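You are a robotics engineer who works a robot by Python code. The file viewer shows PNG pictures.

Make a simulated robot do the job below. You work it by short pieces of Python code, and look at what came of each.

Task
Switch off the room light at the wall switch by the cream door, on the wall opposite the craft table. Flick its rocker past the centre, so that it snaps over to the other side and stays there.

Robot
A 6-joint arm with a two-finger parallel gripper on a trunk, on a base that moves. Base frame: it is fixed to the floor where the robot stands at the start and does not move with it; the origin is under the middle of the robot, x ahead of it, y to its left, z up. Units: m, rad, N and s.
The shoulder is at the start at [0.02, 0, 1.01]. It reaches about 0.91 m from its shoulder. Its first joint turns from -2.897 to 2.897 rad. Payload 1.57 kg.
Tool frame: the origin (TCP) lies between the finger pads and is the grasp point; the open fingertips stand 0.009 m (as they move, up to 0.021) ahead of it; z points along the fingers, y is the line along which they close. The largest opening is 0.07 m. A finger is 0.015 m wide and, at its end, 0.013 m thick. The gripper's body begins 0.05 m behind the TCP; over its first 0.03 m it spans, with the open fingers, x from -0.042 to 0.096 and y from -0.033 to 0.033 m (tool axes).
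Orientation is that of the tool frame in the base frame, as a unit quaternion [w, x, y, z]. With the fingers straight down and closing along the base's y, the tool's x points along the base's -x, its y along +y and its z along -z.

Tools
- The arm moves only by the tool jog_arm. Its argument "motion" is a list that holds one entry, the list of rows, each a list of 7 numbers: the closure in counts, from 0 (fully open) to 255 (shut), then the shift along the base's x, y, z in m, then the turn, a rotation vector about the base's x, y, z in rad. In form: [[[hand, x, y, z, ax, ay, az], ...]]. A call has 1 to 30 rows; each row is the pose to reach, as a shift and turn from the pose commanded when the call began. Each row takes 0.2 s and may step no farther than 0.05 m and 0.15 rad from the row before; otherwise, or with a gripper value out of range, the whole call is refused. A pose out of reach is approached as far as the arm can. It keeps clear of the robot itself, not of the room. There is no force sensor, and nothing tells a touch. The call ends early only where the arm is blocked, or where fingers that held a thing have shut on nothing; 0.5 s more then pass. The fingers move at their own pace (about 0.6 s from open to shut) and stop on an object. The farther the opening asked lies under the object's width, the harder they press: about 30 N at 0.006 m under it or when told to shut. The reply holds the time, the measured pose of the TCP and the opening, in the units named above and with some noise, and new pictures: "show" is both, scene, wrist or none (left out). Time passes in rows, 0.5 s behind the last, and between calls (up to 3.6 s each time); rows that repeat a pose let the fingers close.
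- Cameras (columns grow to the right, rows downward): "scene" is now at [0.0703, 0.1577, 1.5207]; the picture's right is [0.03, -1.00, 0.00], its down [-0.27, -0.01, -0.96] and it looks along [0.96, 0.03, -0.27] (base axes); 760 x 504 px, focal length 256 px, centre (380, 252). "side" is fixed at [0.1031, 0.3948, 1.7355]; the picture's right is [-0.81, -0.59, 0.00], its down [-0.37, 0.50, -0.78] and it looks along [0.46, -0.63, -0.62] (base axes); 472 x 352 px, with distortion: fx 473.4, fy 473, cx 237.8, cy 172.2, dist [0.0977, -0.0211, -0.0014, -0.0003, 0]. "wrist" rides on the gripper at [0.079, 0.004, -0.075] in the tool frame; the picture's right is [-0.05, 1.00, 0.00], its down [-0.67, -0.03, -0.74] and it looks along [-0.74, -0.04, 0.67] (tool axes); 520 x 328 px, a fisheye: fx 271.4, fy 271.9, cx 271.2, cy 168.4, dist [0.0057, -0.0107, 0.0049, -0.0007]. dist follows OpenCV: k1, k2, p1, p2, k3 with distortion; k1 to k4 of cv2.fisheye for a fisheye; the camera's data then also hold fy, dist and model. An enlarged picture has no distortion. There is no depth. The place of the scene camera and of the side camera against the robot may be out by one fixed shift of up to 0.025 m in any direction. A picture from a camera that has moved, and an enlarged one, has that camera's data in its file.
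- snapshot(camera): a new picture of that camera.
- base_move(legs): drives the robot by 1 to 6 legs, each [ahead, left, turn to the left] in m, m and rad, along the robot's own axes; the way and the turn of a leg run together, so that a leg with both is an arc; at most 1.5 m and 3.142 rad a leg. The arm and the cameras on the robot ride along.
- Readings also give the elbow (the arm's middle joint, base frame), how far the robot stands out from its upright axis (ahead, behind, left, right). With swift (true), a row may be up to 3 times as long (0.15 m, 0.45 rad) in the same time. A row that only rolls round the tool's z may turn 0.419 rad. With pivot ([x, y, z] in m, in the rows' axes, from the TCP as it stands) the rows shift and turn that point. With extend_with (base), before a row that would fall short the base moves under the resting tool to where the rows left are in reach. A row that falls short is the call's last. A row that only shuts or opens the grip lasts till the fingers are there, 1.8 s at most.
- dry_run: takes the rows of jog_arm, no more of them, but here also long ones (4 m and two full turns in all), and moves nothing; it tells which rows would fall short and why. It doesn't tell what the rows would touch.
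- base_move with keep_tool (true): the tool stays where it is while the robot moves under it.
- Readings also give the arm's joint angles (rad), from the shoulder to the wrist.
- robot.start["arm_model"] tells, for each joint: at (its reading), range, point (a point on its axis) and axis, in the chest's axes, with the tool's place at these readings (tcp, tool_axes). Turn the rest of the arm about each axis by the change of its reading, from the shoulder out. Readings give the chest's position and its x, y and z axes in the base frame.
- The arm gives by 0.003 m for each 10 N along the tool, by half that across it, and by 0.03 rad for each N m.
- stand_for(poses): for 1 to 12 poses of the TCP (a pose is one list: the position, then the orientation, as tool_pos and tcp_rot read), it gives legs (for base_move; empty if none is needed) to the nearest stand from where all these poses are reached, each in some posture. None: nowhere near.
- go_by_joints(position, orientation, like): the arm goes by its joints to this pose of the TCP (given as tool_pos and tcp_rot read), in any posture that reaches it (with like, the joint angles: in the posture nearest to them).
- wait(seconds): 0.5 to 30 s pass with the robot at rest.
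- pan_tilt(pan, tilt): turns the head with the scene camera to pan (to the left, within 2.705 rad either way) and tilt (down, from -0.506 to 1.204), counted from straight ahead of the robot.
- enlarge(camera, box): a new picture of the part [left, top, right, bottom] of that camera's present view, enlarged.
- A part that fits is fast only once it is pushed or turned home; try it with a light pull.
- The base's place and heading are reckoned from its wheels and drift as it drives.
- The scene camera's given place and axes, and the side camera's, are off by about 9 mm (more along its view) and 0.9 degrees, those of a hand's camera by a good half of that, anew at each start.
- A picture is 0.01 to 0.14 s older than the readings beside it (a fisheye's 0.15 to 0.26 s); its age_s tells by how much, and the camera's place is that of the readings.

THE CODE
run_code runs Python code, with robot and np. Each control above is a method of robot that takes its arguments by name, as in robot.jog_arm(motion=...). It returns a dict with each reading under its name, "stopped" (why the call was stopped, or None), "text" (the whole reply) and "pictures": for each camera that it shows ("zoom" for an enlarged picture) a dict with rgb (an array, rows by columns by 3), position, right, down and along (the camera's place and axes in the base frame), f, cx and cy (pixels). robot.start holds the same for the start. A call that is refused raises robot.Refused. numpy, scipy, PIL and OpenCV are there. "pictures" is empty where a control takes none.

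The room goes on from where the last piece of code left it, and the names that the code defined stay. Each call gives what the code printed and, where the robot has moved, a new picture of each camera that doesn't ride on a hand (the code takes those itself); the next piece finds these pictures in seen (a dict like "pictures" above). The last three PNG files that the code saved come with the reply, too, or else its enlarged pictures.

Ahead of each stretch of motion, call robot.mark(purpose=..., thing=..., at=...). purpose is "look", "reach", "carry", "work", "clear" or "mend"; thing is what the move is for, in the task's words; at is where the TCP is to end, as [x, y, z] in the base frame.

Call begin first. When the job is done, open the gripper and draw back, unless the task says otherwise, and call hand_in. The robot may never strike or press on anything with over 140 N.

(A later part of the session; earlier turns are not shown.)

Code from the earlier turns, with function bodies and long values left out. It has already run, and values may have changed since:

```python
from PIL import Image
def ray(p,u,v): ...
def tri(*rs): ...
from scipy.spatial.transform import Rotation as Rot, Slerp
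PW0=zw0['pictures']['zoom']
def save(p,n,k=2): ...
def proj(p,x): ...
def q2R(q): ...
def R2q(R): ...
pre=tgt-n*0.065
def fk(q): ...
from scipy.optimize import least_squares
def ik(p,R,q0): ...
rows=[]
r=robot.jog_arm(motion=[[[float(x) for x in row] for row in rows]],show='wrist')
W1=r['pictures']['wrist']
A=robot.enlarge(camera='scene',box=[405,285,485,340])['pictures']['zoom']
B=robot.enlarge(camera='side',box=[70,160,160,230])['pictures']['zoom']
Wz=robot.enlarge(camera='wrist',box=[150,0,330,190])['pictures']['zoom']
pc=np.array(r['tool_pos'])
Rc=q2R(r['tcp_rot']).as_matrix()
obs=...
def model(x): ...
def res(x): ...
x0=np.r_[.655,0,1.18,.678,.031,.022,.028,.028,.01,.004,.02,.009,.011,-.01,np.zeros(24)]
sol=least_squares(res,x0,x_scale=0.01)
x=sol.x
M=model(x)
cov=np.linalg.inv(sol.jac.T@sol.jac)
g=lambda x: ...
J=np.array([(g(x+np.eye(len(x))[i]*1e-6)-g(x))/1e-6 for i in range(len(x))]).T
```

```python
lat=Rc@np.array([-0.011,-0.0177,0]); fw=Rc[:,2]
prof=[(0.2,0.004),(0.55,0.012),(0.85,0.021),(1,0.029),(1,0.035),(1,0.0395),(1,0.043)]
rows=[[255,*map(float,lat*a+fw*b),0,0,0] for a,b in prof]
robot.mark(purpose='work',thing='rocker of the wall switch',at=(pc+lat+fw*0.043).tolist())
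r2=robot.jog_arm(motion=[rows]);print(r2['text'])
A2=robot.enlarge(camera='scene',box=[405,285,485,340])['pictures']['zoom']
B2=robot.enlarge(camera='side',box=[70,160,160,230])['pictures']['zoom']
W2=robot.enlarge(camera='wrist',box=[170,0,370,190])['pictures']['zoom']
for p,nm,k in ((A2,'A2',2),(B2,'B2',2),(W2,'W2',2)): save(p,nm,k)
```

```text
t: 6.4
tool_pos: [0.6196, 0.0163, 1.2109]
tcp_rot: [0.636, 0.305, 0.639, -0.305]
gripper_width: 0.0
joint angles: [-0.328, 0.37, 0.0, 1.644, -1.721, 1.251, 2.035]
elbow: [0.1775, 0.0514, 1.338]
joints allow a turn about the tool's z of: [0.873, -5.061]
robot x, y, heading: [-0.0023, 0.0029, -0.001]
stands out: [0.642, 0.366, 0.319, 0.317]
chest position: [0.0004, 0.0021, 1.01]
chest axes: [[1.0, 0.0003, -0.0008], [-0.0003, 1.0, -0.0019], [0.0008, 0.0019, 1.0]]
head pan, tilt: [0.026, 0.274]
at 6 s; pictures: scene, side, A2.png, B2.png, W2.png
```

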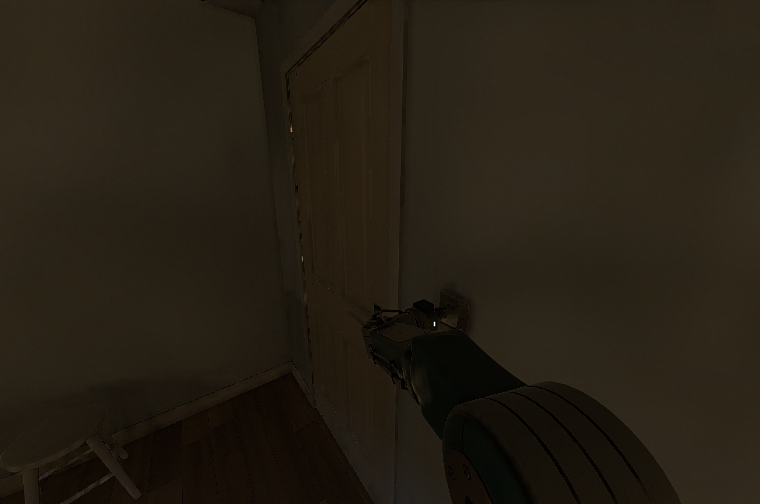

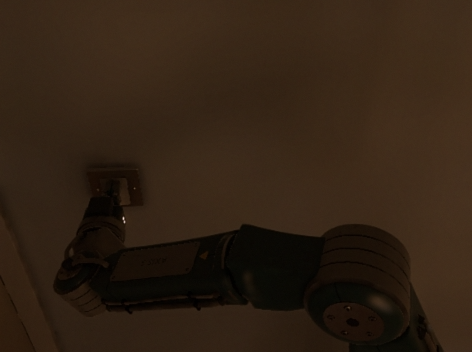

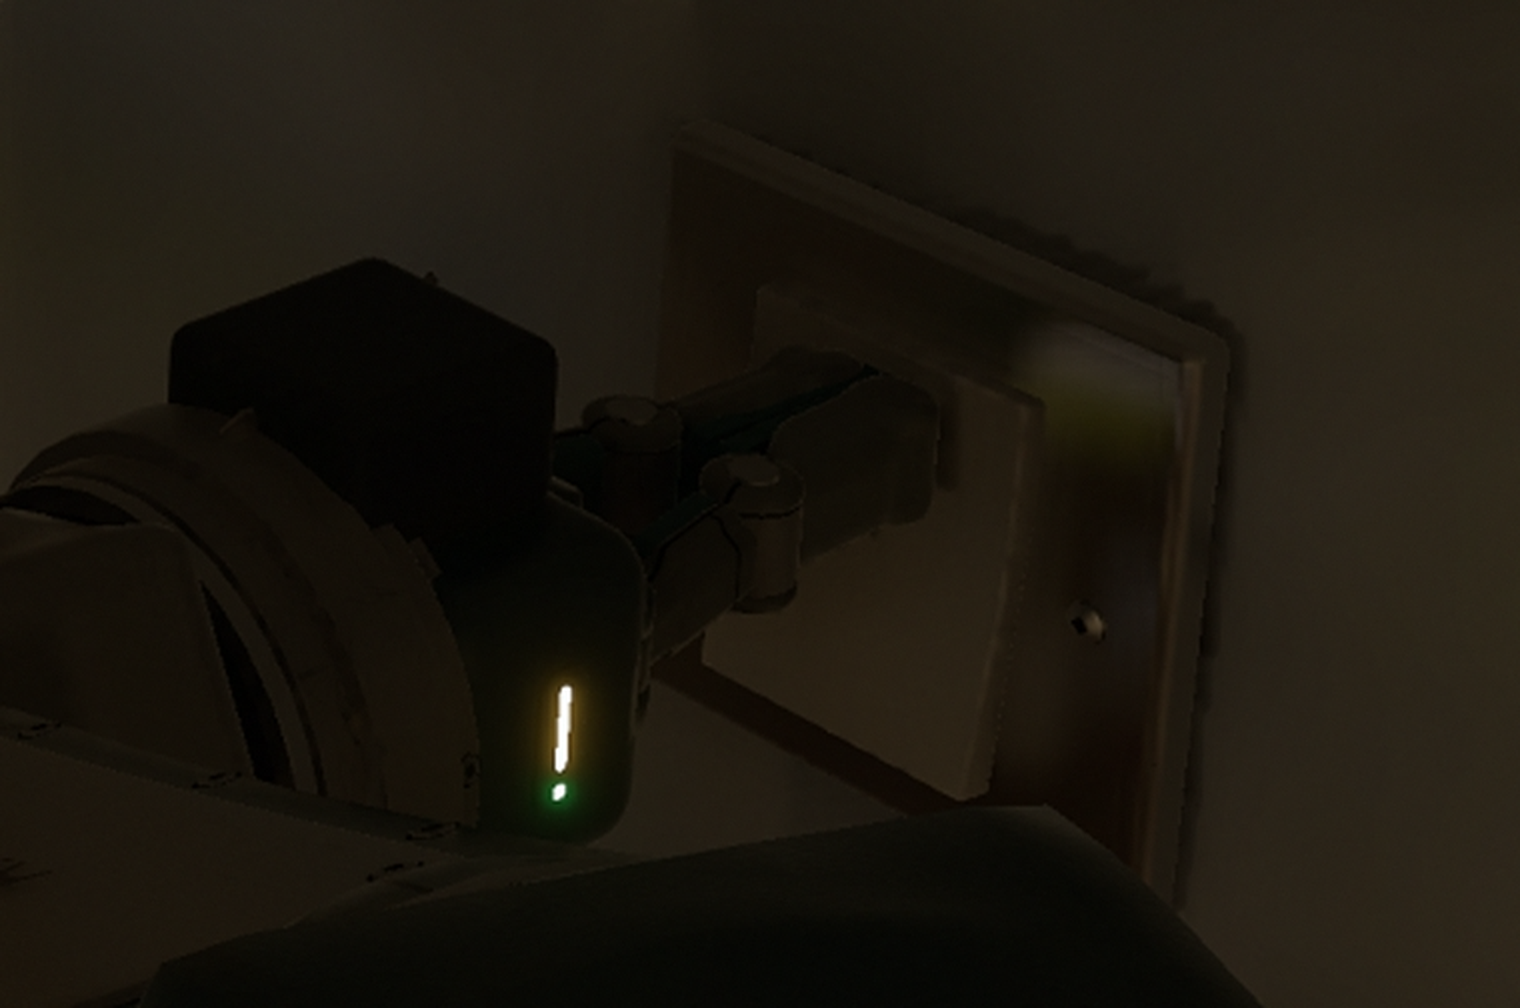

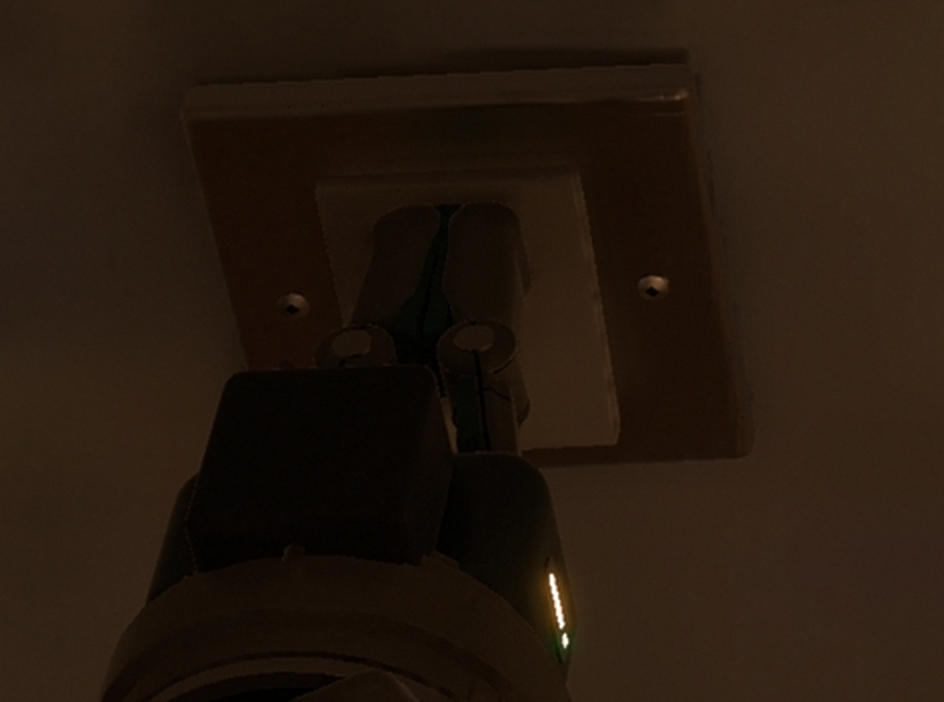

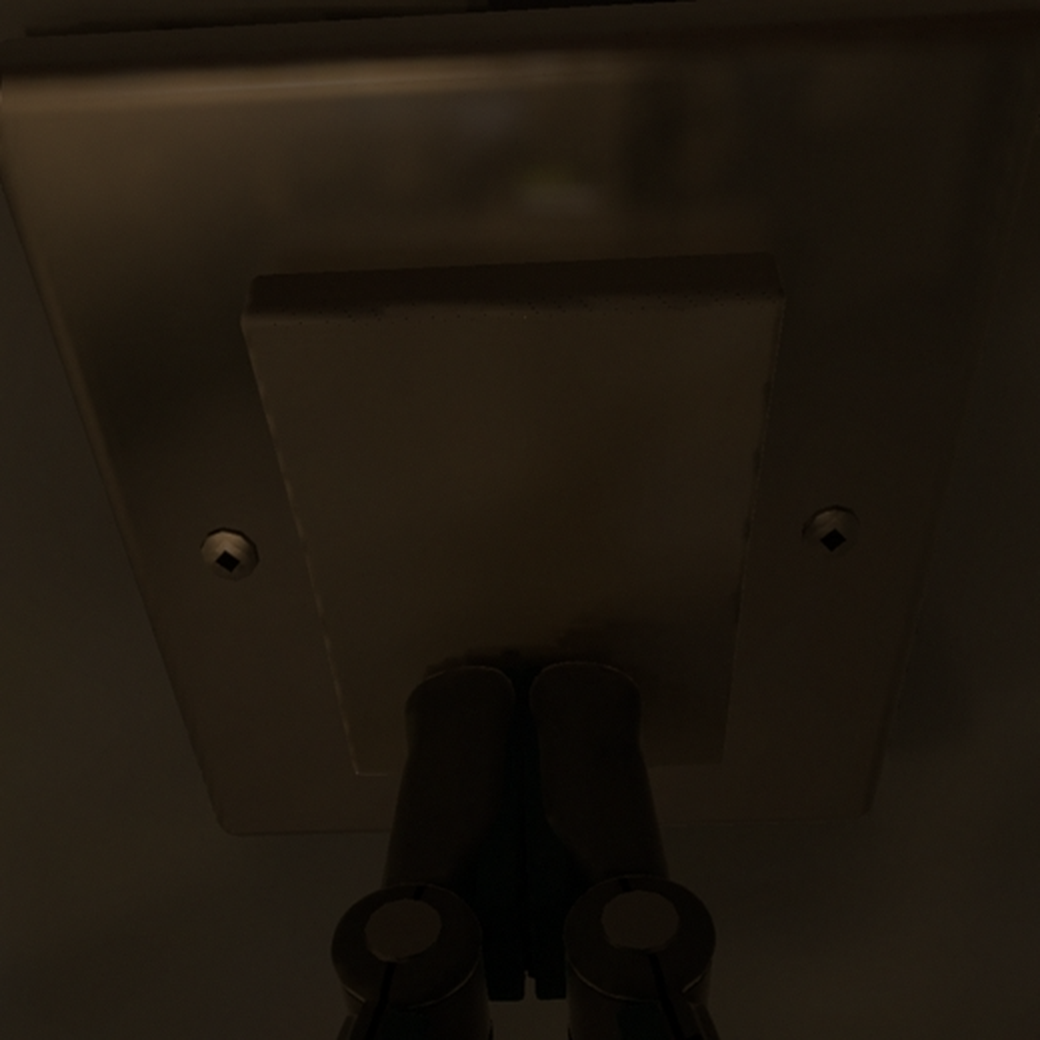

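```python
p2=np.array(r2['tool_pos'])
prof=[(255,0.010),(255,0.032),(170,0.062),(85,0.092),(0,0.112),(0,0.12)]
rows=[[h,*map(float,-fw*b),0,0,0] for h,b in prof]
robot.mark(purpose='clear',thing='rocker of the wall switch',at=(p2-fw*0.12).tolist())
r3=robot.jog_arm(motion=[rows]);print(r3['text'])
for cam,box,nm in (('scene',[405,285,485,340],'A3'),('side',[70,160,160,230],'B3')):
    p=robot.enlarge(camera=cam,box=box)['pictures']['zoom']
    Image.fromarray(np.clip(p['rgb'].astype(float)*4,0,255).astype(np.uint8)).save(nm+'_brightened.png')
```

```text
t: 8.1
tool_pos: [0.5478, 0.1076, 1.2118]
tcp_rot: [0.638, 0.305, 0.638, -0.305]
gripper_width: 0.0698
joint angles: [-0.559, 0.302, 0.0, 1.749, -1.627, 1.464, 2.054]
elbow: [0.1437, 0.0774, 1.344]
joints allow a turn about the tool's z of: [0.873, -5.061]
robot x, y, heading: [-0.0021, 0.0027, -0.001]
stands out: [0.59, 0.366, 0.319, 0.317]
chest position: [0.0008, 0.0016, 1.01]
chest axes: [[1.0, 0.0, -0.0011], [0.0, 1.0, -0.0015], [0.0011, 0.0015, 1.0]]
head pan, tilt: [0.026, 0.274]
at 8 s; pictures: scene, side, A3_brightened.png, B3_brightened.png
```

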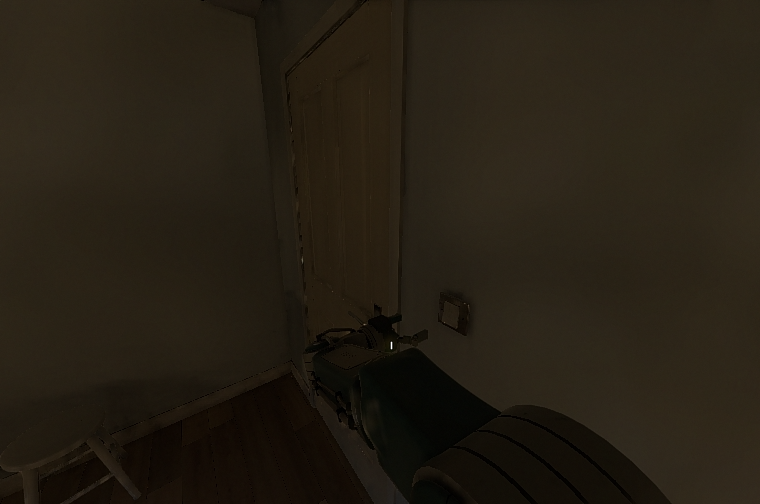

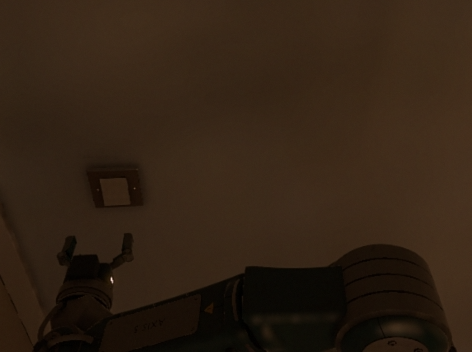

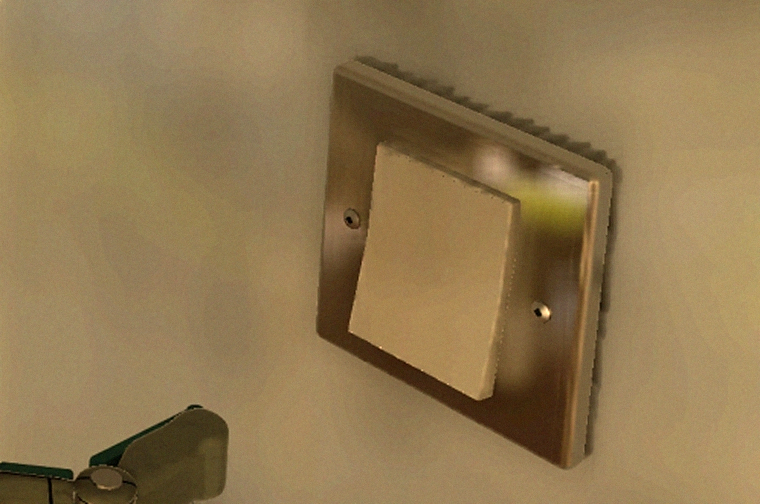

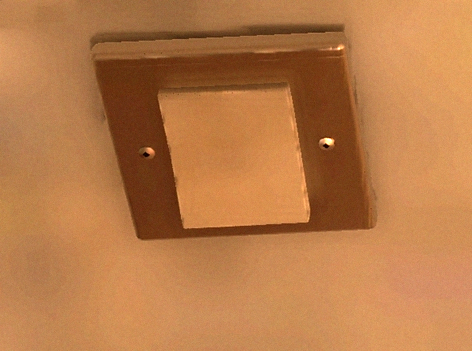

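Request:
hand_in()

```text
Handed in.
```

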